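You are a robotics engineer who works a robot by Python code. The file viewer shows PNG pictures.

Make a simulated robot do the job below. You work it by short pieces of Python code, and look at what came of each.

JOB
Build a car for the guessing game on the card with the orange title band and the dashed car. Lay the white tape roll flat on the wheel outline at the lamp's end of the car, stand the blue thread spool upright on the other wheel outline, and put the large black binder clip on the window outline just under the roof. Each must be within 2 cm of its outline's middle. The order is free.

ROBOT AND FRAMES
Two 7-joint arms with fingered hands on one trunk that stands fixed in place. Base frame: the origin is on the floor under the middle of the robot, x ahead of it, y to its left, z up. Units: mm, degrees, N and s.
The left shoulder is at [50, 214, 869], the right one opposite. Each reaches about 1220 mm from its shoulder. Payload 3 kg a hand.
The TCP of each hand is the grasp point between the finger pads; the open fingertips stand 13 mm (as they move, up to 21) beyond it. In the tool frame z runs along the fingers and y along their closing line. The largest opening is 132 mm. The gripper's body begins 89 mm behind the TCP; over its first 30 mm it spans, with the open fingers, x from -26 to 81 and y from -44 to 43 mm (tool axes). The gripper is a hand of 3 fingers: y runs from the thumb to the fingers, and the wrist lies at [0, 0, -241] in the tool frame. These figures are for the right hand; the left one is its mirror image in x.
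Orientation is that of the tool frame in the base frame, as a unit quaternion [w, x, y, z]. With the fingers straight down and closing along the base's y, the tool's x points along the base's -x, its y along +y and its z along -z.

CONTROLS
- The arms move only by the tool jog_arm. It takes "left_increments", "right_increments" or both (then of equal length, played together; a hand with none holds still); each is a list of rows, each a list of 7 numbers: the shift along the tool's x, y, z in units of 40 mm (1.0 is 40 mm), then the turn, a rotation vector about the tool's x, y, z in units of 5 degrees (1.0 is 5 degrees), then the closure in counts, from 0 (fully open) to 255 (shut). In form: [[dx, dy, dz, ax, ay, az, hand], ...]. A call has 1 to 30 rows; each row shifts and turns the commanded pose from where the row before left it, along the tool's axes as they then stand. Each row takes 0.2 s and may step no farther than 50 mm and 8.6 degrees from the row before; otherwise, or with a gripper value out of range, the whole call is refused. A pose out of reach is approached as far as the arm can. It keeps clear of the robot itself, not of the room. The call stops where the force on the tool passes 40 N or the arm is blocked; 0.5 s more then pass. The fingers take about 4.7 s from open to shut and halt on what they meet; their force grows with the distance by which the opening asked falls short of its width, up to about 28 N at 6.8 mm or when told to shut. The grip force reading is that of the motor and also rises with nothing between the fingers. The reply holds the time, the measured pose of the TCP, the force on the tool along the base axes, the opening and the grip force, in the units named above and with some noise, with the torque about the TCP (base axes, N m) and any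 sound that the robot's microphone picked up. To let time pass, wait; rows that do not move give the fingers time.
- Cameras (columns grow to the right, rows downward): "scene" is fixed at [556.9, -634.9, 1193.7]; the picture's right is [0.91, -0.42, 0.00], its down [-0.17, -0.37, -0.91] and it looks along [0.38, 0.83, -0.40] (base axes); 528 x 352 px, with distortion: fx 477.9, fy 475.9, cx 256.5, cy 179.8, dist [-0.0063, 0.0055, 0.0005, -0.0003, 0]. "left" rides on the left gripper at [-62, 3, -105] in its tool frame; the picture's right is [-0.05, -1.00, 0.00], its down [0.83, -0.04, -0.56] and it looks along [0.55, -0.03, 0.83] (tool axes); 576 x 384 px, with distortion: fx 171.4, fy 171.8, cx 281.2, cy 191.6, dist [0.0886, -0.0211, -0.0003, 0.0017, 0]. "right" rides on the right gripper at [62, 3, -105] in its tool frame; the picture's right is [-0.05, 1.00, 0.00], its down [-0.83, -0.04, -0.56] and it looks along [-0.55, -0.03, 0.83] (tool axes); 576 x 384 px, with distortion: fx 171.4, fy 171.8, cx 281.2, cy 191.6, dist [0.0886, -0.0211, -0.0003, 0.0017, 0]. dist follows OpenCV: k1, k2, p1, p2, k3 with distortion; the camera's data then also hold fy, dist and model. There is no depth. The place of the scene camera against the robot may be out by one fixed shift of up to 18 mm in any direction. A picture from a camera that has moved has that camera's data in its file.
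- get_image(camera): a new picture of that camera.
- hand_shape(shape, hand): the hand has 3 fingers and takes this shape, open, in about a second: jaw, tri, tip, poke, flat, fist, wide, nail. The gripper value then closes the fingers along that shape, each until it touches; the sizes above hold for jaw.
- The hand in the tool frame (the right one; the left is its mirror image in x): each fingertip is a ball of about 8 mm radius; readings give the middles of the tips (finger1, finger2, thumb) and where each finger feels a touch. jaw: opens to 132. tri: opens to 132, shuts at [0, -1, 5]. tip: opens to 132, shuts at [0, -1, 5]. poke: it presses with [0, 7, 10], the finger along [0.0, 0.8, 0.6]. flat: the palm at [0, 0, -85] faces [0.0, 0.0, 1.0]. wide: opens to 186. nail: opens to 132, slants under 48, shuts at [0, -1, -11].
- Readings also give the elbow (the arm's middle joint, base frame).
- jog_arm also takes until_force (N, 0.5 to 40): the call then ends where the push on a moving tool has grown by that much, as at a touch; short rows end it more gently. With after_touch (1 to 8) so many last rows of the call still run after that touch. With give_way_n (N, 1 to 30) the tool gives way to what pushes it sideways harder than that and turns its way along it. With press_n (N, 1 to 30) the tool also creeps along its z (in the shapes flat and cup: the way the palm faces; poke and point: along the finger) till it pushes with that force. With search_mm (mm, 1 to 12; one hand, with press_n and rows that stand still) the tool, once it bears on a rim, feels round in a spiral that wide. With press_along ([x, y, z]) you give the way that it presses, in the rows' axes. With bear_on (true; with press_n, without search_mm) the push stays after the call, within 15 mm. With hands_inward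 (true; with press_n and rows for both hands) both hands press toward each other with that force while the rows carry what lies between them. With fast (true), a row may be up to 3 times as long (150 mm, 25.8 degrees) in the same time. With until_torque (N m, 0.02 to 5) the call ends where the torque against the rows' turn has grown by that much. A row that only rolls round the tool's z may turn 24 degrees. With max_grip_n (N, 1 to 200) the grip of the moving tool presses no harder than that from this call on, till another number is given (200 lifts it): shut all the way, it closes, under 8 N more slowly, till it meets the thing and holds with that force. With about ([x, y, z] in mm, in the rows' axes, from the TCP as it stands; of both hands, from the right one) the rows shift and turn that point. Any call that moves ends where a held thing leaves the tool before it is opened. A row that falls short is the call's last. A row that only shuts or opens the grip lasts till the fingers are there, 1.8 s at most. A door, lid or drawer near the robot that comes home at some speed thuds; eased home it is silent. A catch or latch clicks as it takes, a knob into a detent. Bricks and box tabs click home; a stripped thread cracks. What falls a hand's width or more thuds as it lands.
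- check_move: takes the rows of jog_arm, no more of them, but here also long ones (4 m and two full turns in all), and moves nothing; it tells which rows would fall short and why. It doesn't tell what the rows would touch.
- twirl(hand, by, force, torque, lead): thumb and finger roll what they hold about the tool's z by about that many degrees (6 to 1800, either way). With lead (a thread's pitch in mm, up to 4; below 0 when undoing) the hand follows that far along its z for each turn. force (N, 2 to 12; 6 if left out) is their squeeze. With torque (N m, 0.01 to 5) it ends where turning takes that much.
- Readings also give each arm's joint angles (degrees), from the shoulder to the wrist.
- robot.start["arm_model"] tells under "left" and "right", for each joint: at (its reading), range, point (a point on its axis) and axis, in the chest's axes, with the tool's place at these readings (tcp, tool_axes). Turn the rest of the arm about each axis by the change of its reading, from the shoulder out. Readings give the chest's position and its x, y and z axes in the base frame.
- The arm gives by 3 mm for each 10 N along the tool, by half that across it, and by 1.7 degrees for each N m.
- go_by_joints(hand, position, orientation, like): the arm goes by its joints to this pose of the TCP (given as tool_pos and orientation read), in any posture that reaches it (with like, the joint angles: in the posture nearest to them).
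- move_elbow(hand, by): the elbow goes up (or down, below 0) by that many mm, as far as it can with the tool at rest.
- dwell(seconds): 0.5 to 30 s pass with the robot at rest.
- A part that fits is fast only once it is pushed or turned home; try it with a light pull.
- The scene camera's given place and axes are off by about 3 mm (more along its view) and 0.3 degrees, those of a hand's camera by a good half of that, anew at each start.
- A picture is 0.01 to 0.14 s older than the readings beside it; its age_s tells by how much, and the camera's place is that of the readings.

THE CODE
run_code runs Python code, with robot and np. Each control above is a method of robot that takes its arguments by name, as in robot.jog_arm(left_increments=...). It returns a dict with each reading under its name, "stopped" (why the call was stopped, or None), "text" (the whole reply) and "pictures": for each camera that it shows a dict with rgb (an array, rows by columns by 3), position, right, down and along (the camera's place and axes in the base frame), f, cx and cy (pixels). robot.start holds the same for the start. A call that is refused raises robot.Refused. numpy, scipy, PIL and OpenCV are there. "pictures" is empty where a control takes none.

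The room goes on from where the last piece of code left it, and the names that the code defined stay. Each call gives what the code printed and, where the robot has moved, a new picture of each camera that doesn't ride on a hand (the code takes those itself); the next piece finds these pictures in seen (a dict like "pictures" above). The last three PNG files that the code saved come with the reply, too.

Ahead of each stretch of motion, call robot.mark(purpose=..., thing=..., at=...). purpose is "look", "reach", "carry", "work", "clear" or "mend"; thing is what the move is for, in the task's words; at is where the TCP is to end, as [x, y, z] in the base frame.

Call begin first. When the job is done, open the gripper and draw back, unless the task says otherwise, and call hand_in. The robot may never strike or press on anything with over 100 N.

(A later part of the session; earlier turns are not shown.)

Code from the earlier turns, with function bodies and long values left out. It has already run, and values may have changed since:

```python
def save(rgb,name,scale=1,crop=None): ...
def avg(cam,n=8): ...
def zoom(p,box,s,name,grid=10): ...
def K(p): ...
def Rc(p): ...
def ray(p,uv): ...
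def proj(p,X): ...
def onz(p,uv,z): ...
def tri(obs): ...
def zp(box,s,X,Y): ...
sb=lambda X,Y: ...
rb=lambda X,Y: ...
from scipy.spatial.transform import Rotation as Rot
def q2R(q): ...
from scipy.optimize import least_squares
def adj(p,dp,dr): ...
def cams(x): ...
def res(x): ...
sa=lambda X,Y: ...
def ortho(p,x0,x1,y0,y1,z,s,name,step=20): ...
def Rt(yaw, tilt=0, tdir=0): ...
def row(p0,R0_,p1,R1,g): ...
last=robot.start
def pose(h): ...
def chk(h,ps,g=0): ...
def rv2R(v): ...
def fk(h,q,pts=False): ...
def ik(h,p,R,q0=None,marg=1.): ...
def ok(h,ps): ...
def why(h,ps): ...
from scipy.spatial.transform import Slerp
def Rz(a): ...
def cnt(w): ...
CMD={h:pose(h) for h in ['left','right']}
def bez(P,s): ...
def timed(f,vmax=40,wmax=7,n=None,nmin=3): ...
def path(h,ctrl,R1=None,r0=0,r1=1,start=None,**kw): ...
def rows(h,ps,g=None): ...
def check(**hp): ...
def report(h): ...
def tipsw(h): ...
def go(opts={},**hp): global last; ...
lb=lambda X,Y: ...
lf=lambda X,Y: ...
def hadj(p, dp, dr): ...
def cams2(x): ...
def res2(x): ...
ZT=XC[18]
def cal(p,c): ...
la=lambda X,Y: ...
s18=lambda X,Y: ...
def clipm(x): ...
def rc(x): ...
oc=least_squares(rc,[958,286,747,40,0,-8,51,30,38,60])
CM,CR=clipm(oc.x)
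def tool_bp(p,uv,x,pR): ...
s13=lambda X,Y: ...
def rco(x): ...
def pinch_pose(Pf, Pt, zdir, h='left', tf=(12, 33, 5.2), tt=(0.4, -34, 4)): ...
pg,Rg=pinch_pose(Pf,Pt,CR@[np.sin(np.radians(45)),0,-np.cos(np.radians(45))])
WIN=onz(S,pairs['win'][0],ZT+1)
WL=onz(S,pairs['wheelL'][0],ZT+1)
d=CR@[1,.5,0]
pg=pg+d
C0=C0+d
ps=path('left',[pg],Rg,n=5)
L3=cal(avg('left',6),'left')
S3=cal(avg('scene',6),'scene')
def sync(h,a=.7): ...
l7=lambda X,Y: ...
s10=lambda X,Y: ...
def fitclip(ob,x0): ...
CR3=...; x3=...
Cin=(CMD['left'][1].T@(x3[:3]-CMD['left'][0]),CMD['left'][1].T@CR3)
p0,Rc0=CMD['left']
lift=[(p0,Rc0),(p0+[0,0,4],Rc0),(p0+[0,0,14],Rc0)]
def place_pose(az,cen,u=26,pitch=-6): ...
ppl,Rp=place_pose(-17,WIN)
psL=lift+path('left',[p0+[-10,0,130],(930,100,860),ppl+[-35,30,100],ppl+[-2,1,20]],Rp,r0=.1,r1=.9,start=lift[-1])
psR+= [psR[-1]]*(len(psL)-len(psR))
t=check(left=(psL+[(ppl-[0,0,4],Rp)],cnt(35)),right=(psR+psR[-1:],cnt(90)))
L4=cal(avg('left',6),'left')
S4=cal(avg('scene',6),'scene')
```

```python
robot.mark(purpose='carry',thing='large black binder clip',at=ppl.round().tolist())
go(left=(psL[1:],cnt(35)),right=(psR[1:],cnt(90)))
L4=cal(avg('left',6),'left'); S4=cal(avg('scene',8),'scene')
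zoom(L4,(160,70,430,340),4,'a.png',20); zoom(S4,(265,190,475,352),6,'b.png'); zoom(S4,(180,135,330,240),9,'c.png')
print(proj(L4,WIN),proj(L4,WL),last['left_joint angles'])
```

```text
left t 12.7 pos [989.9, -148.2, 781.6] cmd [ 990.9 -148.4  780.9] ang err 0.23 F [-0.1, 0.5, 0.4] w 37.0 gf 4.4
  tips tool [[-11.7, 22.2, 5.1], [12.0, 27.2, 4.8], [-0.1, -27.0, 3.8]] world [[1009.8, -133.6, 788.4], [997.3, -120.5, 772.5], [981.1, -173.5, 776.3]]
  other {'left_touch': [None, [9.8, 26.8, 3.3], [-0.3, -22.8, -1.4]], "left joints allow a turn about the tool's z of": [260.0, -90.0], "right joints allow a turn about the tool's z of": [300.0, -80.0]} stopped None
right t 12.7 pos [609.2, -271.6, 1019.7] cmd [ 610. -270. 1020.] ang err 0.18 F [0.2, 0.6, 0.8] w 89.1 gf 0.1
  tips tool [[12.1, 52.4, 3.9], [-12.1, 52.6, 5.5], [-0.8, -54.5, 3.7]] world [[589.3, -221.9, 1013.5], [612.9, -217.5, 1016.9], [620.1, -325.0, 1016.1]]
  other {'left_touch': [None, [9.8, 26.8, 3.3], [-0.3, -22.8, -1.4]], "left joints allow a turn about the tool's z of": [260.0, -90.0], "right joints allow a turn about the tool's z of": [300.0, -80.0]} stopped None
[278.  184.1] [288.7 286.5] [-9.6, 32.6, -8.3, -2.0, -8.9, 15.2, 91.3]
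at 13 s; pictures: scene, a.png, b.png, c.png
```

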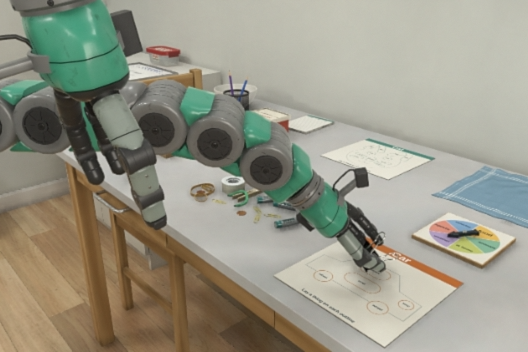

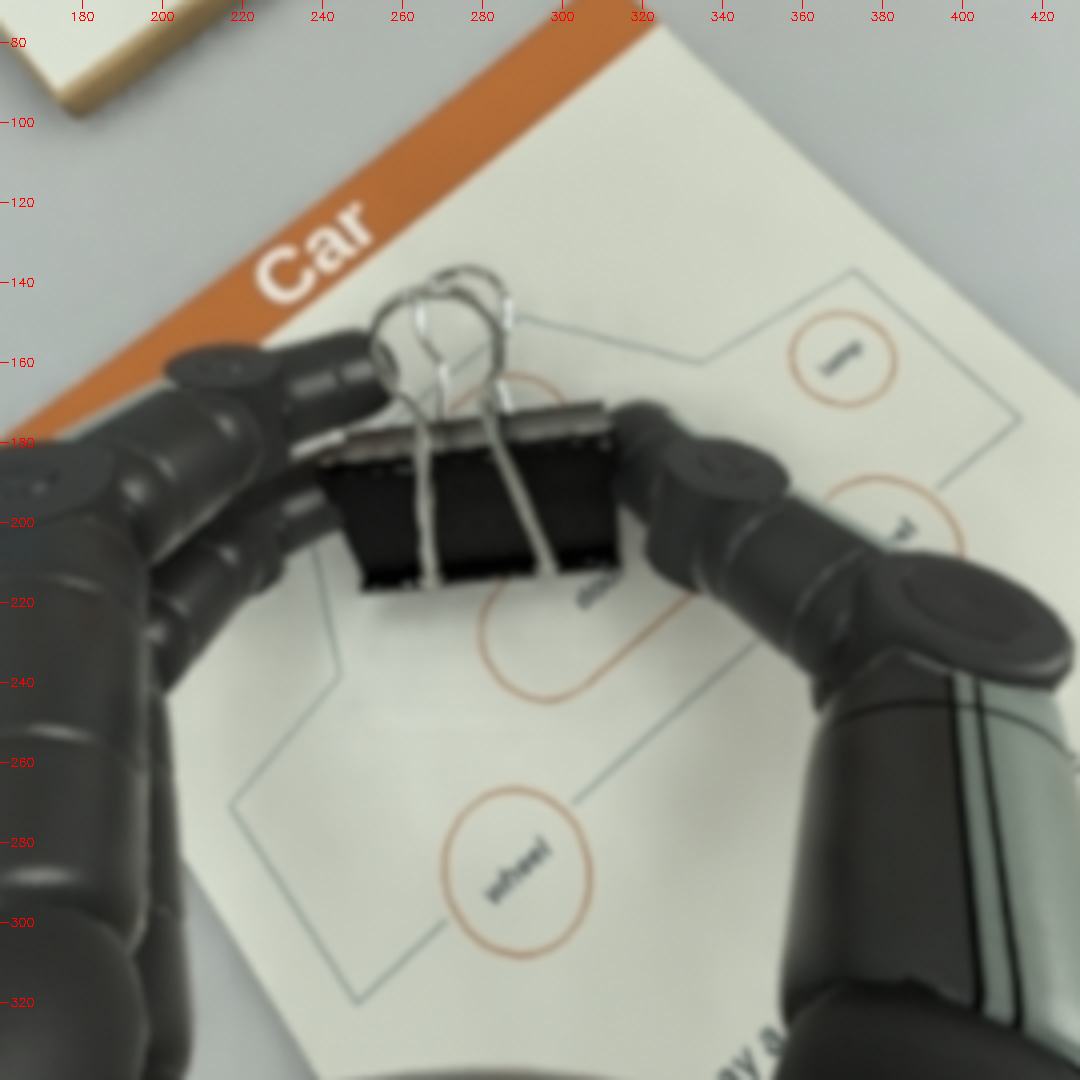

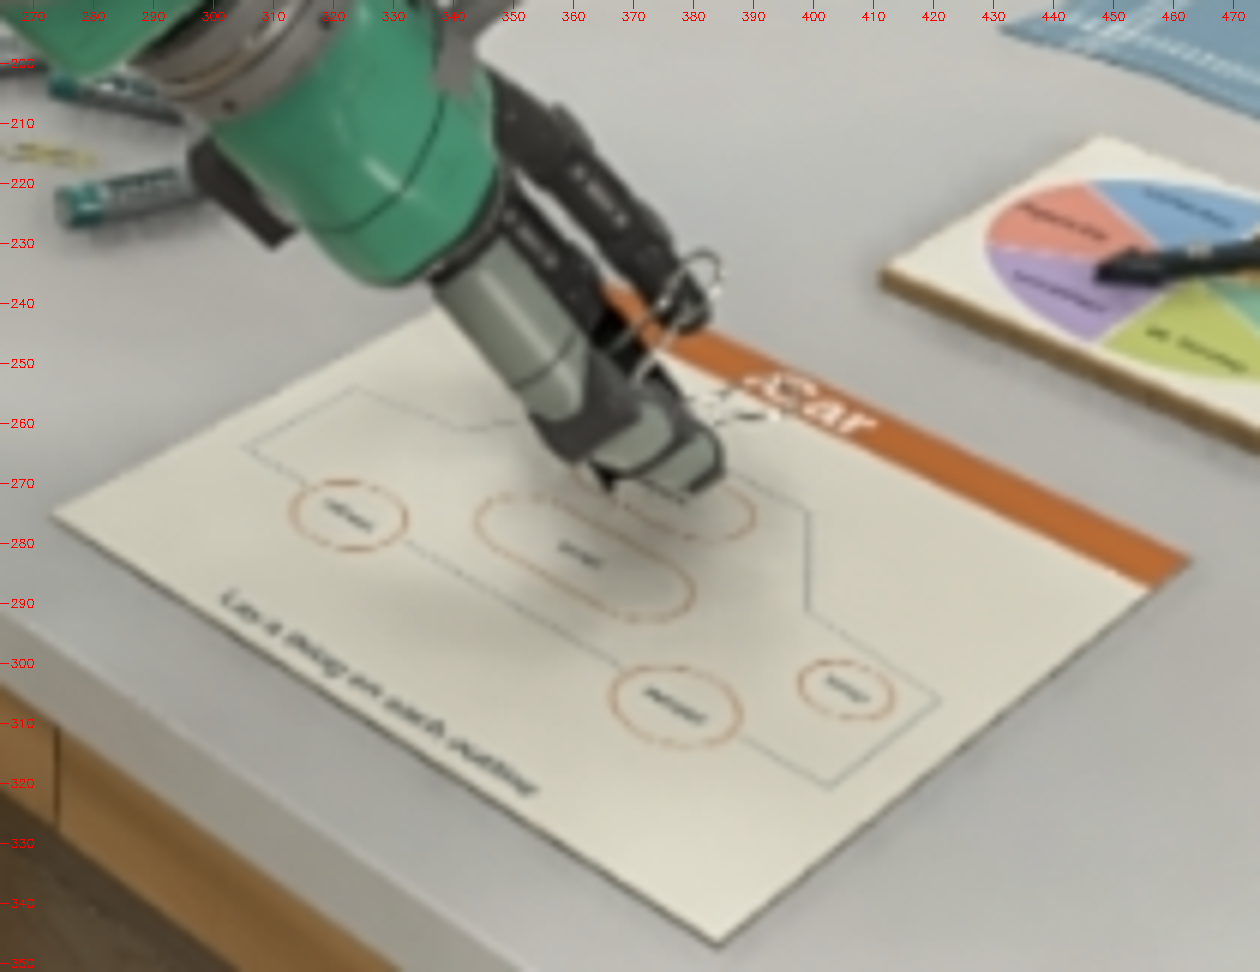

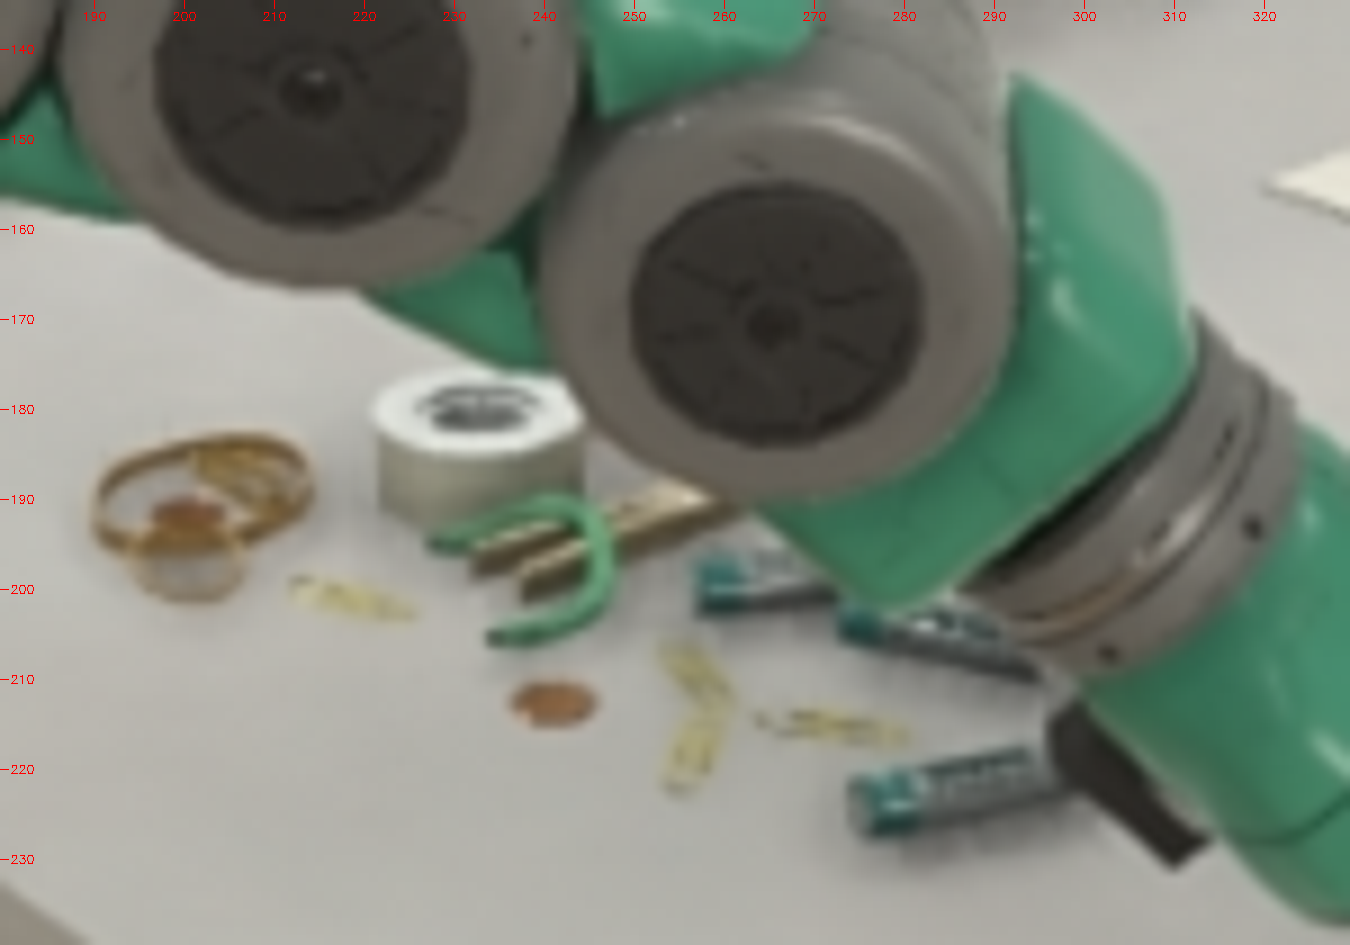

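```python
sync('left',.6)
p0,Rn=CMD['left']
ps=[(np.r_[ppl[:2],z],Rp) for z in (773,767,763,761,759.5,758)]
ps[0]=((p0+np.r_[ppl[:2],765])/2,Rp)
go(dict(until_force=2),left=(ps,cnt(35)))
L5=cal(avg('left',4),'left'); S5=cal(avg('scene',6),'scene')
zoom(L5,(160,70,430,340),4,'a.png',20); zoom(S5,(320,220,430,310),10,'b.png')
```

```text
left t 14.6 pos [992.6, -150.8, 763.4] cmd [ 992.6 -150.8  763.4] ang err 0.0 F [1.1, 0.3, -0.1] w 35.9 gf 3.4
  tips tool [[-11.7, 22.2, 5.1], [12.0, 27.2, 4.8], [-0.1, -27.0, 3.8]] world [[1012.5, -136.3, 770.3], [1000.0, -123.1, 754.3], [983.8, -176.1, 758.1]]
  other {'left_touch': [None, [10.4, 26.4, 3.1], [0.2, -22.9, 0.5]], "left joints allow a turn about the tool's z of": [260.0, -90.0], 'stopped in row 6 (left hand)': "the force on the tool changed by as much as was asked; the commanded pose now lies on the row's line, as far along as the tool got"} stopped stopped in row 6 (left hand): the force on the tool changed by as much as was asked; the commanded pose now lies on the row's line, as far along as the tool got
at 15 s; pictures: scene, a.png, b.png
```

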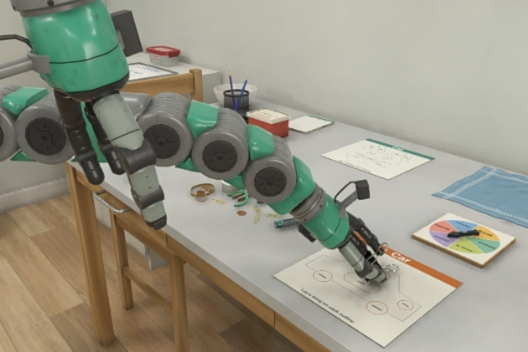

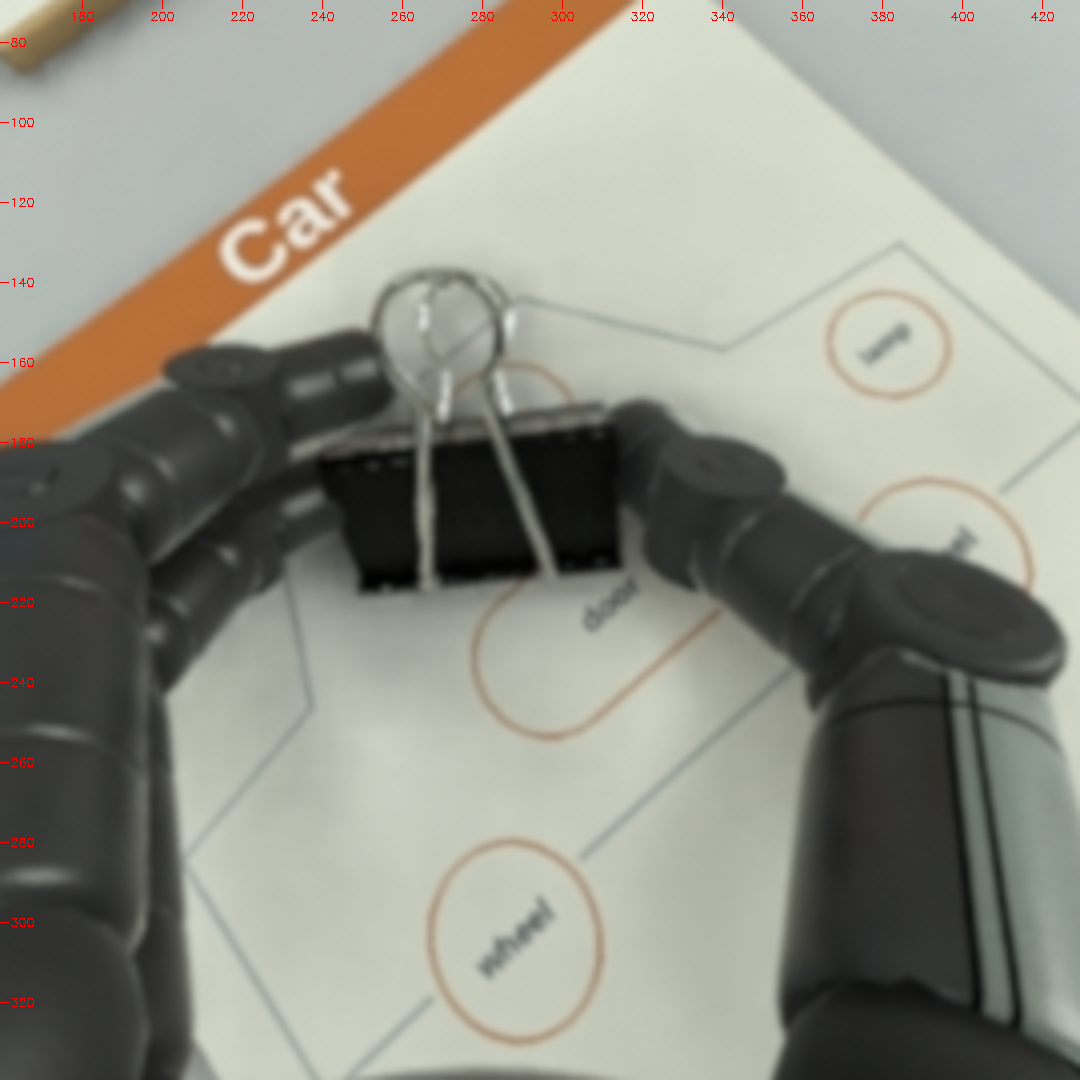

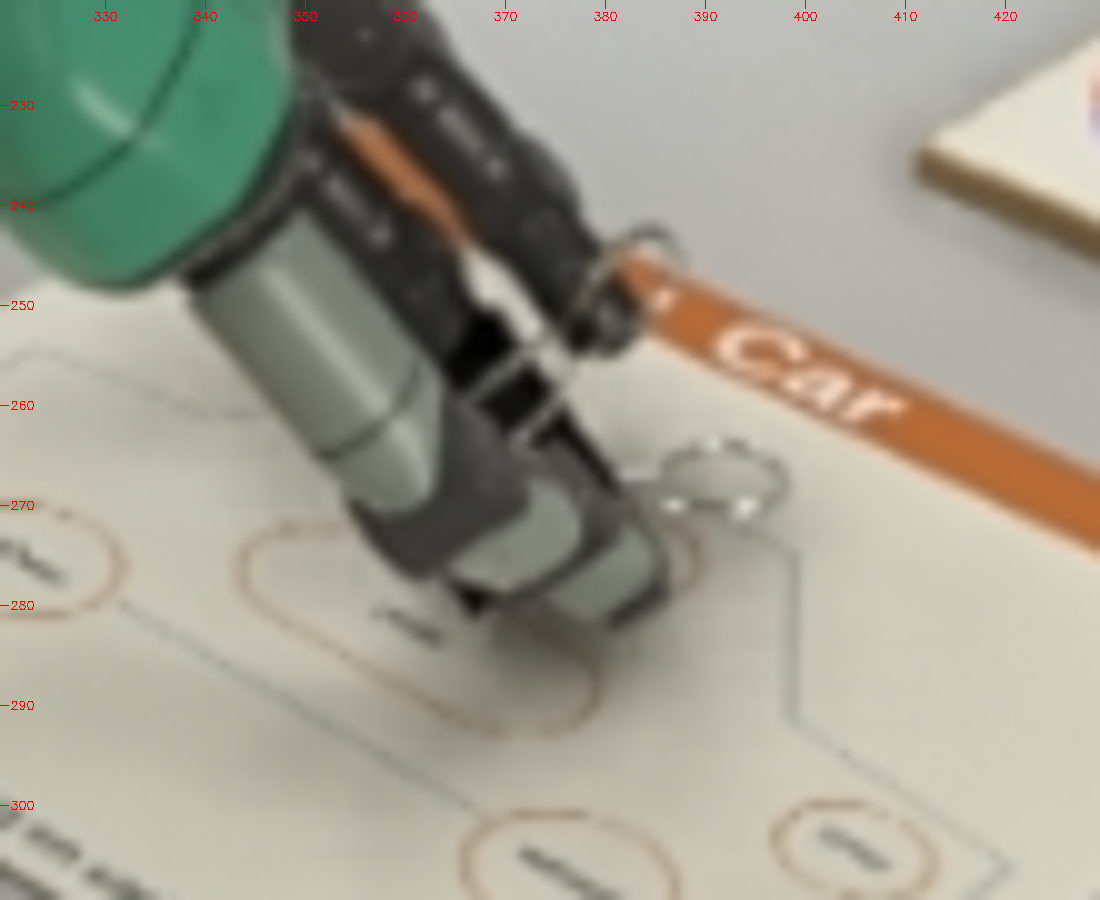

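```python
SP=np.array([723.5,387.1,ZT])
def spool_pose(az,c,tilt=32):
    R=Rt(az,tilt,az); return np.array(c)+Rz(az)@[1.5,0,21]-R@[0,-.5,4],R
psp,Rsp=spool_pose(50,SP); pspl,Rspl=spool_pose(-21,WL)
print(psp,pspl)
p0,Rn=CMD['left']; back=-Rn[:,2]
up=[(p0+back*4+[0,0,2],Rn),(p0+back*14+[0,0,8],Rn),(p0+back*32+[0,0,22],Rn)]
pre=psp+[0,0,25]-Rsp[:,2]*25
psL=up+path('left',[up[-1][0]+[-50,25,70],(740,200,930),pre+[-35,-40,80],pre],Rsp,r0=.05,r1=.9,start=up[-1],vmax=45)[1:]
t=check(left=(psL+[(psp,Rsp),(psp+[0,0,80],Rsp),(pspl+[0,0,60],Rspl),(pspl,Rspl)],cnt(64)));print(len(psL),t)
print(np.array([np.r_[np.linalg.norm(r[:3])*40,np.linalg.norm(r[3:6])*5] for r in rows('left',psL)]).T)
if 'every row' in t:
    robot.mark(purpose='clear',thing='large black binder clip',at=up[-1][0].round().tolist())
    go(left=([CMD['left']],cnt(66)))
    L5=cal(avg('left',4),'left'); zoom(L5,(160,70,430,340),4,'a.png',20)
```

```text
[722.7 386.9 765.6] [ 915.8 -120.8  766.6]
19 every row is in reach
left fingertips at the last pose, as now bent (base frame): [[937.0, -103.0, 767.0], [919.0, -92.0, 755.0], [909.0, -146.0, 762.0]]
[[ 5.6 14.8 29.6 40.6 43.8 44.  44.  44.  44.  44.  44.  44.  44.  44.
  43.4 37.6 31.8 27.2 14.7]
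 [ 0.   0.   0.   3.7  6.4  5.4  5.   4.7  4.7  4.7  4.8  5.   5.4  5.9
   6.7  6.8  6.8  0.9  0. ]]
left t 16.1 pos [992.6, -150.6, 763.4] cmd [ 992.6 -150.8  763.4] ang err 0.0 F [-0.4, 0.1, 0.3] w 66.5 gf 0.0
  tips tool [[-12.1, 41.3, 5.3], [12.2, 41.2, 4.7], [-0.9, -42.5, 5.2]] world [[1021.0, -119.0, 772.3], [1005.7, -110.1, 755.6], [978.7, -190.5, 756.1]]
  other {'left_mean force': [-0.13, -0.15, -0.12], 'right_mean force': [-0.04, 0.12, 0.07], "left joints allow a turn about the tool's z of": [260.0, -90.0]} stopped None
at 16 s; pictures: scene, a.png
```

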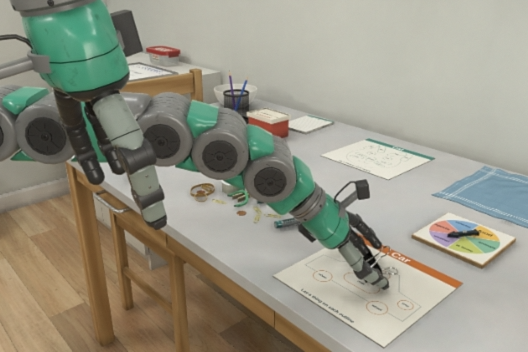

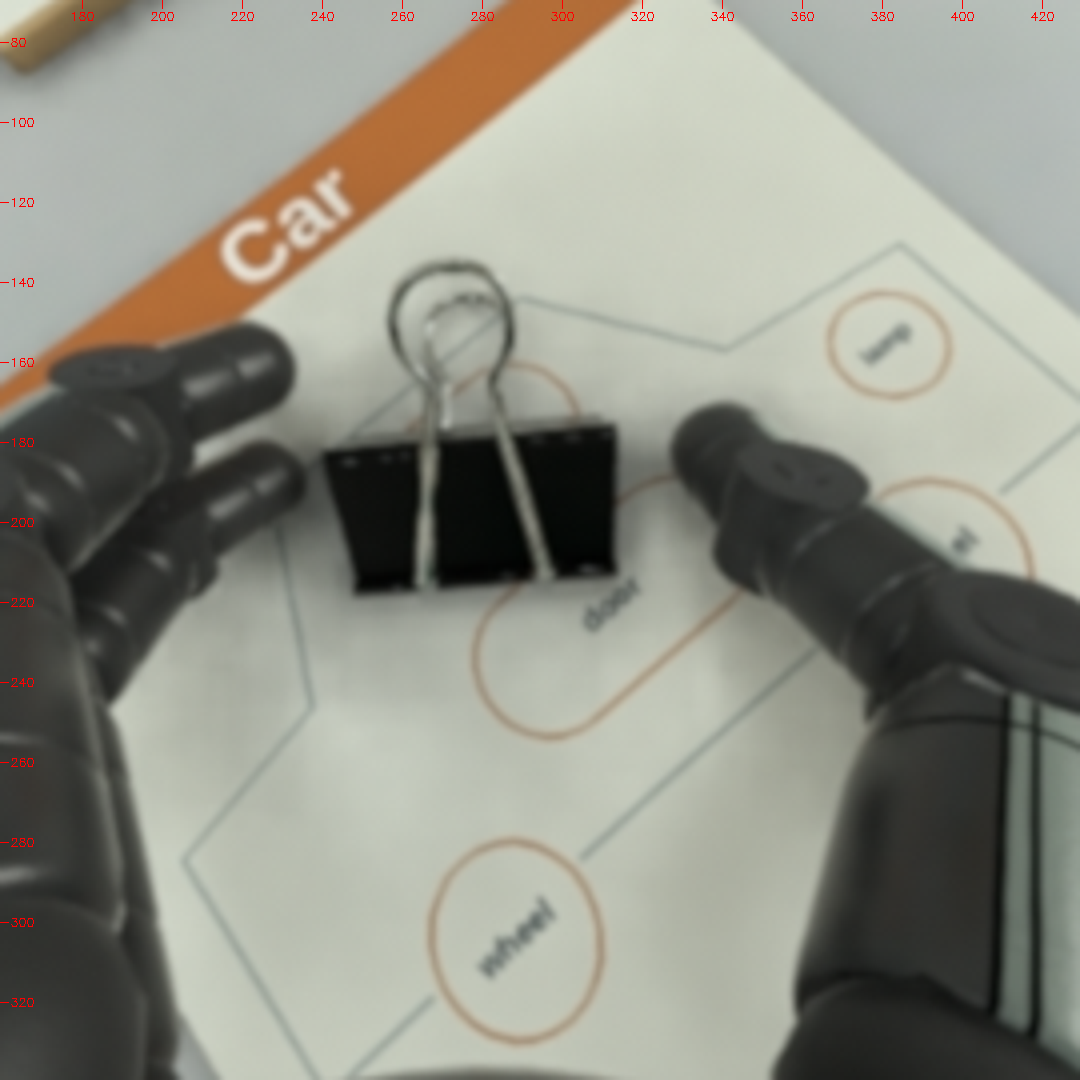

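```python
l4=lambda X,Y:zp((160,70),4,X,Y)
x5,(M5,CR5)=fitclip([('rL',L5,l4(323,451),1),('rR',L5,l4(617,424),1),('mL',L5,l4(354,596),1),('mR',L5,l4(616,576),1),('h',L5,l4(453,266),2),('hl',L5,l4(470,298),2)],[975,-140,743,-17,0,0])
print('clip u=25',x5[:3]+CR5@[25,0,0],'win',WIN,'wheel by hand cam',onz(L5,l4(515,938),ZT+1),WL)
robot.mark(purpose='reach',thing='blue thread spool',at=psp.round().tolist())
go(left=(psL,[cnt(66)]*6+[cnt(54)]*(len(psL)-6)))
L6=cal(avg('left',6),'left'); S6=cal(avg('scene',8),'scene')
print(proj(L6,SP+[0,0,42]),proj(L6,SP),L6['position'],CMD['left'][0]+CMD['left'][1]@[-62,3,-105])
zoom(L6,(160,70,430,340),4,'a.png',20); zoom(S6,(265,190,475,352),6,'b.png'); zoom(S6,(180,135,330,240),9,'c.png')
```

```text
[ 972.8 -139.8  742.   -18.9    2.9    1.2] 1.6111185329566684
clip u=25 [ 996.4 -147.9  740.8] win [ 998.8 -147.   742.2] wheel by hand cam [ 914.8 -120.9  742.2] [ 916.2 -121.5  742.2]
left t 20.4 pos [711.7, 377.2, 811.9] cmd [714.2 376.8 811.8] ang err 0.46 F [-0.3, 0.2, -0.2] w 53.4 gf 0.0
  tips tool [[-11.8, 34.8, 4.7], [12.1, 35.4, 4.8], [0.8, -36.2, 4.5]] world [[692.8, 409.0, 814.1], [679.5, 393.8, 801.4], [740.7, 355.4, 807.7]]
  other {"left joints allow a turn about the tool's z of": [360.0, -40.0]} stopped None
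[285.4 163.6] [283.4 168.6] [705.6 376.7 931.2] [709.9 376.4 933.7]
at 20 s; pictures: scene, a.png, b.png, c.png
```

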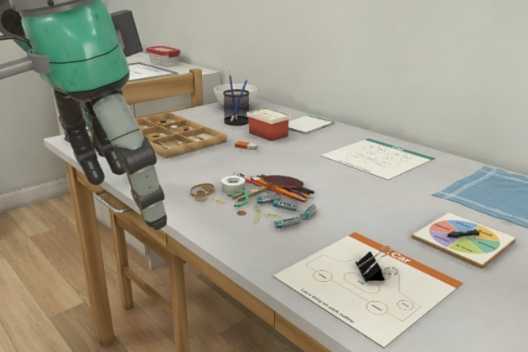

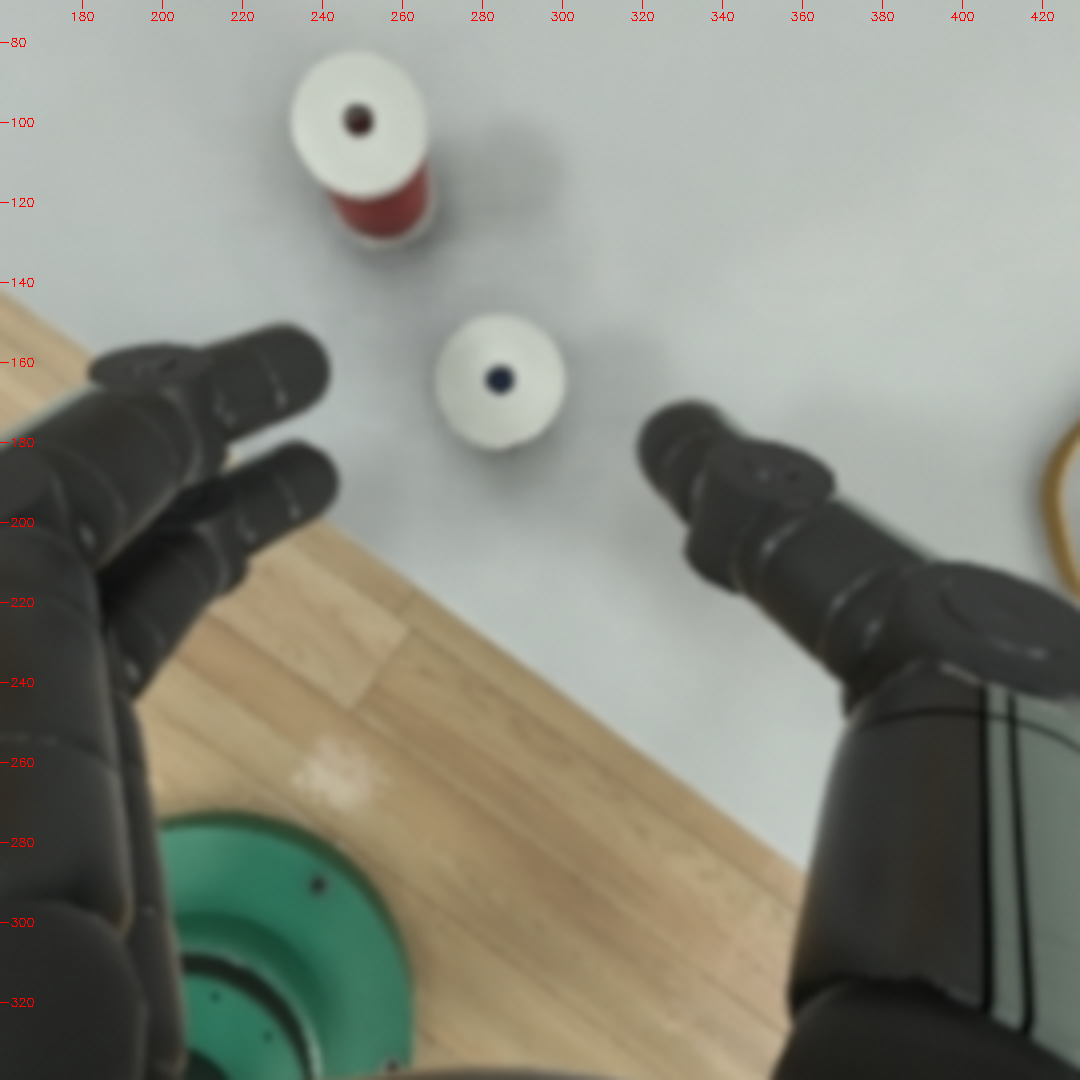

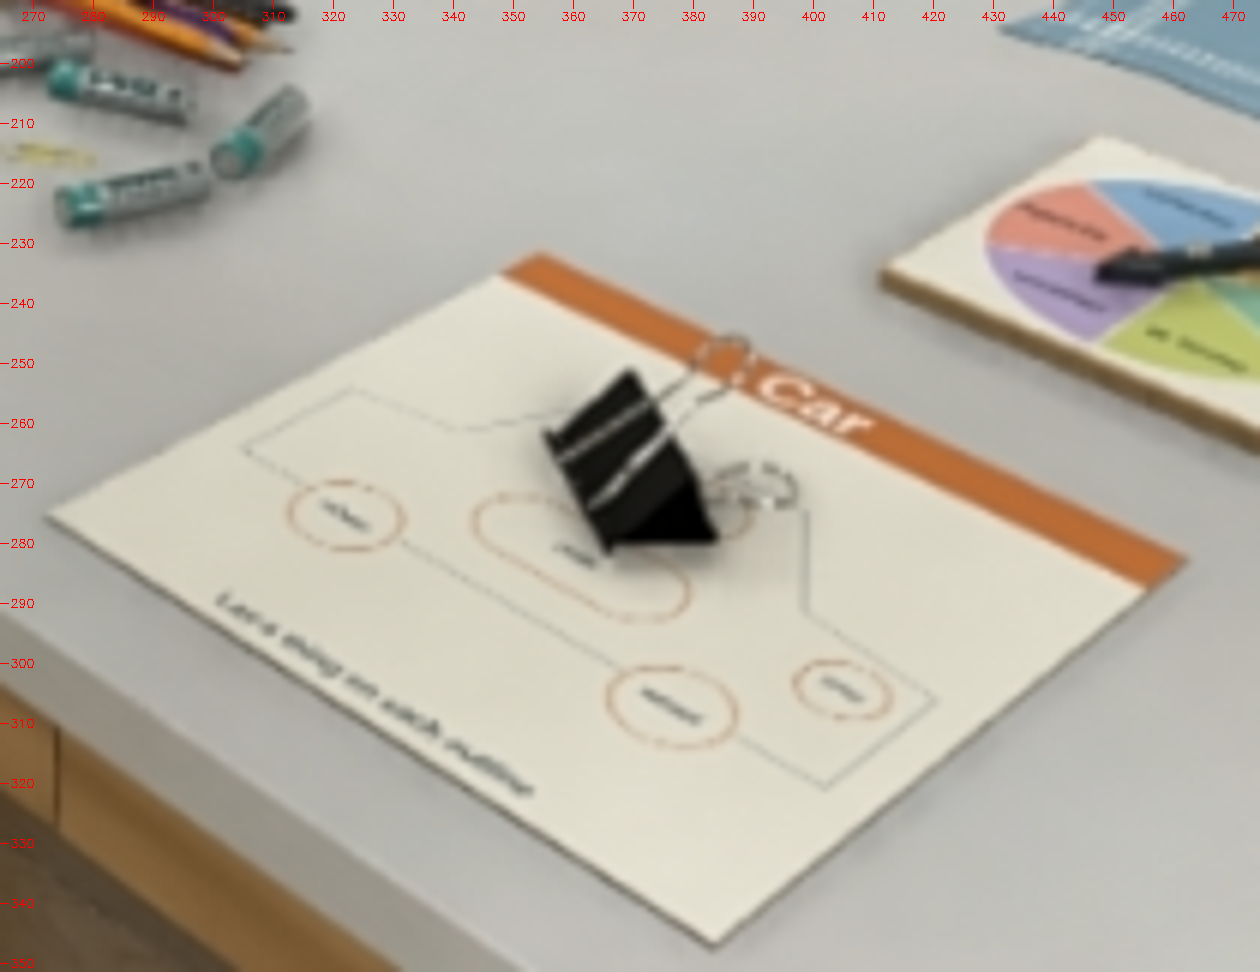

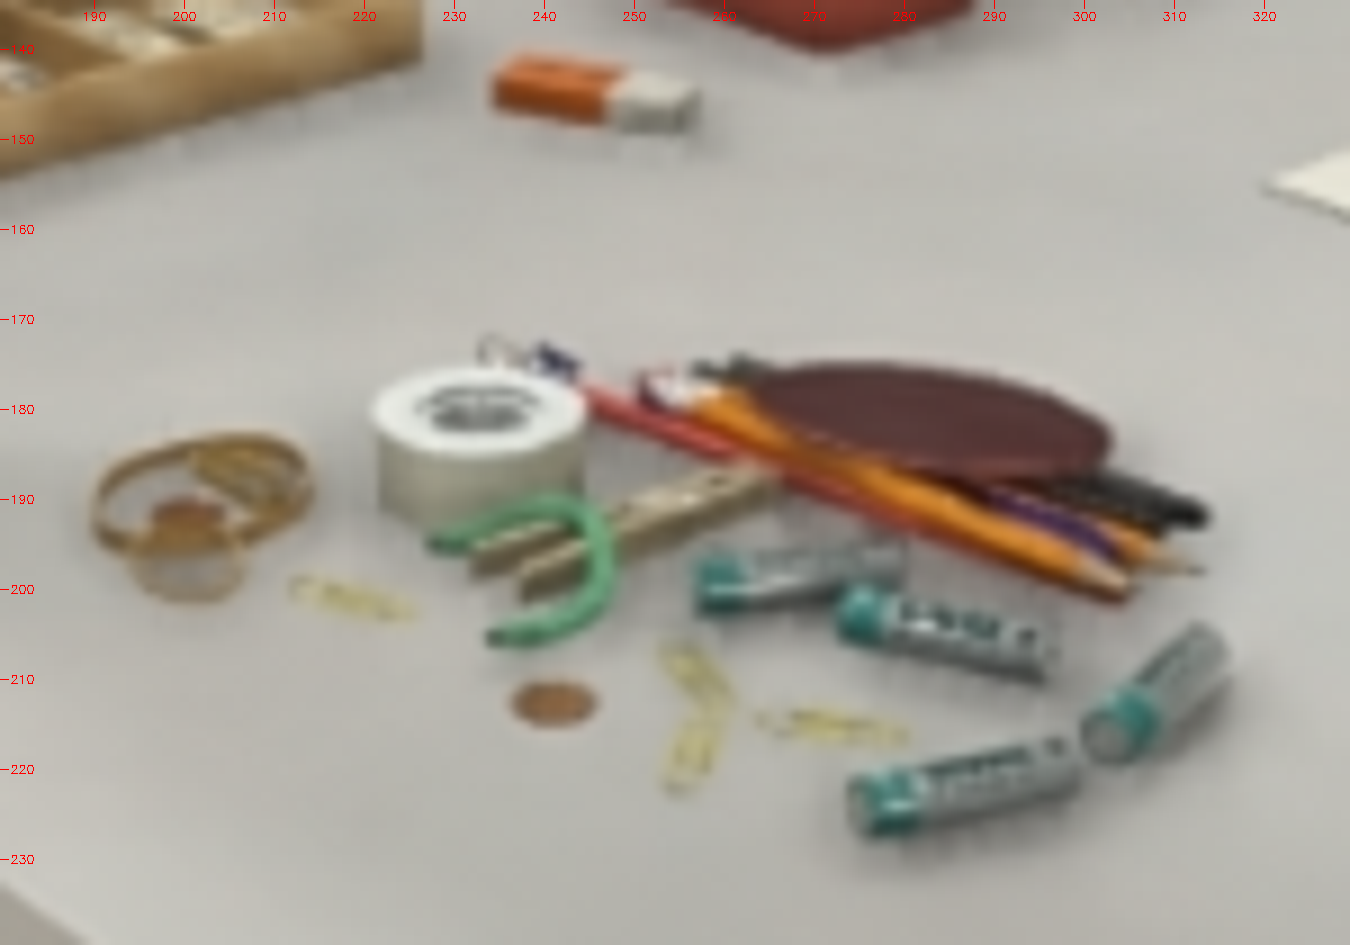

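```python
sync('left',.95)
SP=np.r_[onz(L6,l4(500,380),ZT+42)[:2],ZT]+[.8,0,0]; print(SP)
psp,Rsp=spool_pose(50,SP)
ps=path('left',[psp+[0,0,20]-Rsp[:,2]*5,psp],Rsp,n=6)
go(left=(ps,cnt(46)))
if not last['stopped']:
    go(dict(max_grip_n=7),left=([CMD['left']],cnt(16)))
L7=cal(avg('left',6),'left')
zoom(L7,(190,100,380,270),6,'a.png',10)
print(proj(L7,SP+[0,0,42]),proj(L7,SP))
R7=cal(avg('right',6),'right'); save(R7['rgb'],'b.png',2.5)
```

```text
[723.2 387.  741.2]
left t 21.9 pos [722.8, 386.7, 764.4] cmd [722.5 386.8 765.6] ang err 0.27 F [0.1, -1.2, -0.6] w 47.7 gf 0.1
  tips tool [[-12.0, 31.3, 4.7], [11.8, 30.4, 5.0], [-0.2, -32.2, 4.2]] world [[707.0, 416.6, 766.8], [694.8, 400.7, 754.0], [749.0, 367.8, 760.8]]
  other {"left joints allow a turn about the tool's z of": [360.0, -30.0]} stopped None
left t 23.6 pos [722.8, 386.5, 764.5] cmd [722.5 386.8 765.6] ang err 0.27 F [-0.3, 0.4, -0.9] w 15.9 gf 0.0
  tips tool [[-11.9, 15.0, 5.0], [12.1, 16.7, 5.2], [0.8, -17.0, 4.4]] world [[719.6, 405.9, 766.5], [705.2, 391.5, 753.7], [736.8, 376.8, 760.3]]
  other {'left_mean force': [0.0, -0.14, -0.07], 'right_mean force': [0.11, 0.19, -0.09], "left joints allow a turn about the tool's z of": [360.0, -30.0]} stopped None
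[282.3 178. ] [280.6 180.3]
at 24 s; pictures: scene, a.png, b.png
```

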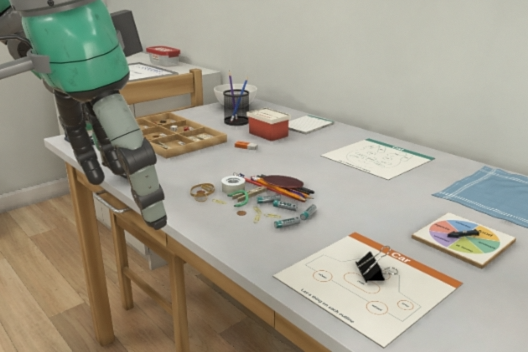

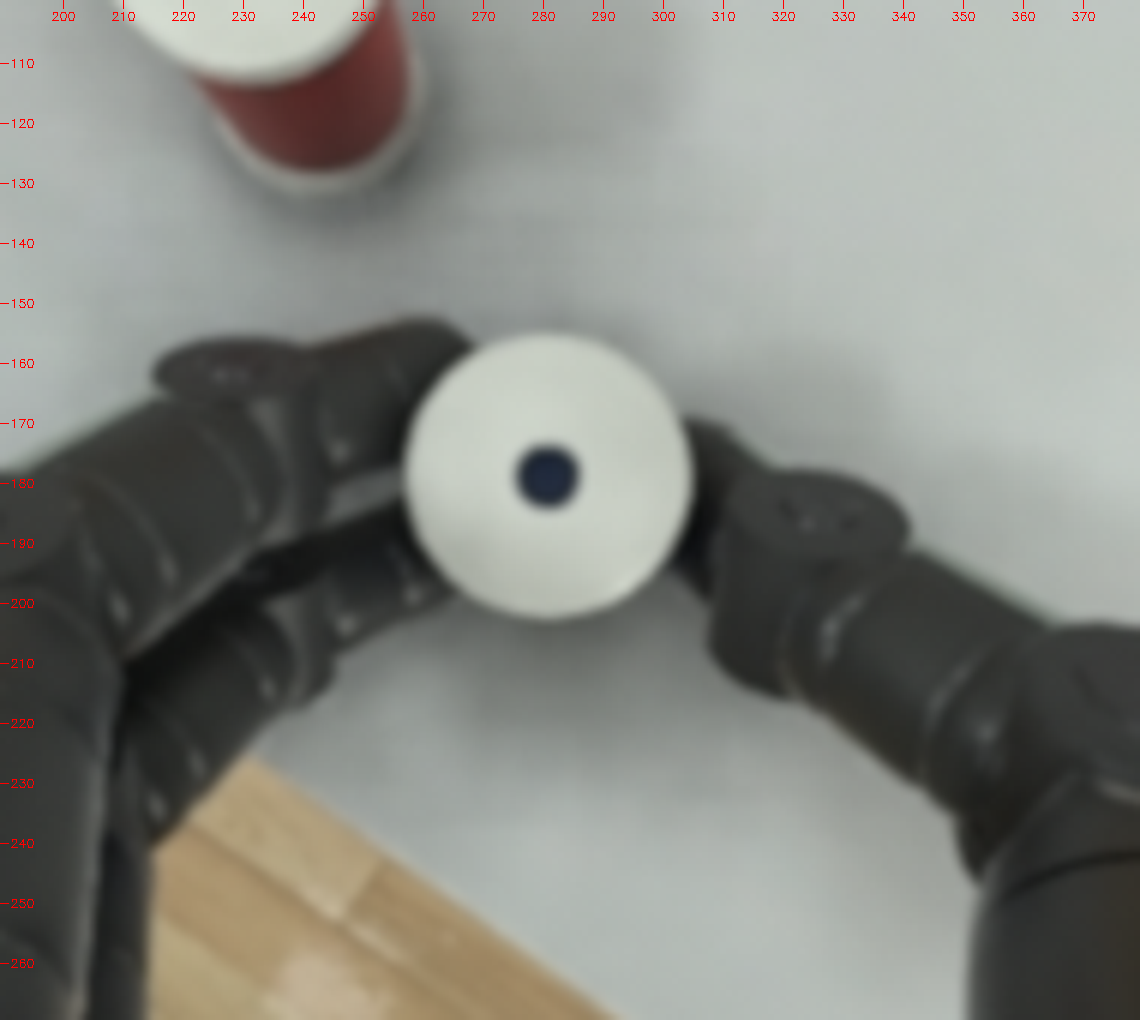

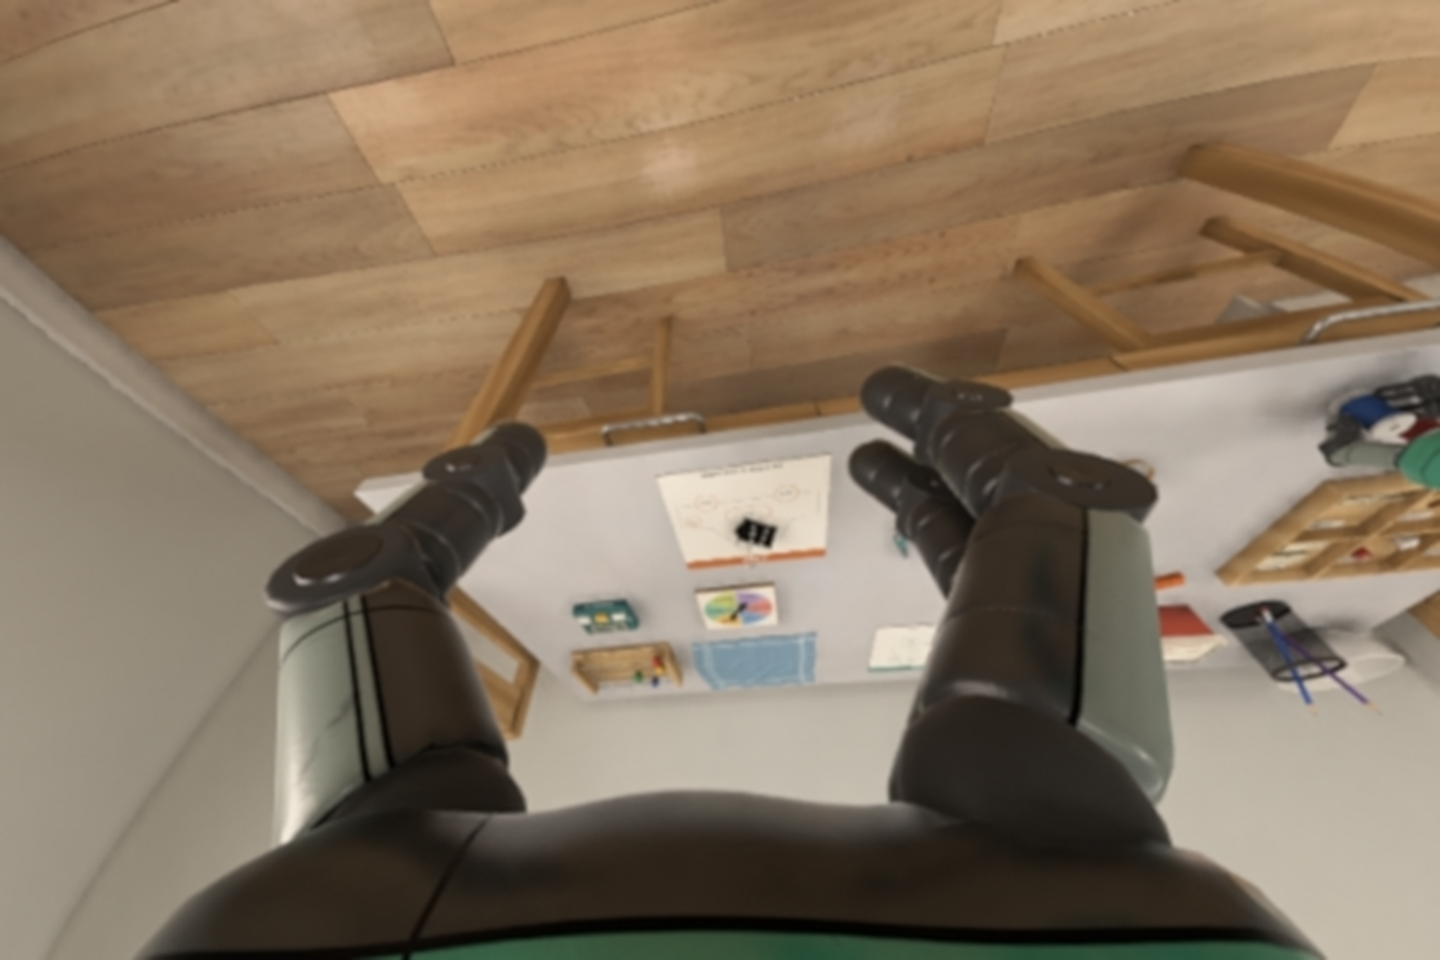

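```python
go(dict(max_grip_n=7),left=([CMD['left']],255))
L8=cal(avg('left',6),'left')
zoom(L8,(190,100,380,270),6,'a.png',10)
R8=cal(avg('right',8),'right'); zoom(R8,(500,130,576,210),12,'b.png')
zoom(R7,(500,130,576,210),12,'c.png')
```

```text
left t 24.6 pos [722.7, 386.3, 764.8] cmd [722.5 386.8 765.6] ang err 0.27 F [-0.5, -0.5, 0.9] w 9.7 gf 7.9
  tips tool [[-12.5, 12.3, 4.6], [12.3, 13.0, 4.9], [-0.3, -12.9, 4.2]] world [[721.7, 404.2, 767.5], [707.7, 388.7, 754.2], [734.1, 379.9, 761.3]]
  other {'left_mean force': [-0.22, -0.15, 0.88], 'left_touch': [[-7.6, 7.2, 2.5], [11.5, 10.0, 9.4], [0.2, -6.5, 3.7]], 'right_mean force': [0.1, -0.02, 0.16], "left joints allow a turn about the tool's z of": [360.0, -30.0]} stopped None
at 25 s; pictures: scene, a.png, b.png, c.png
```

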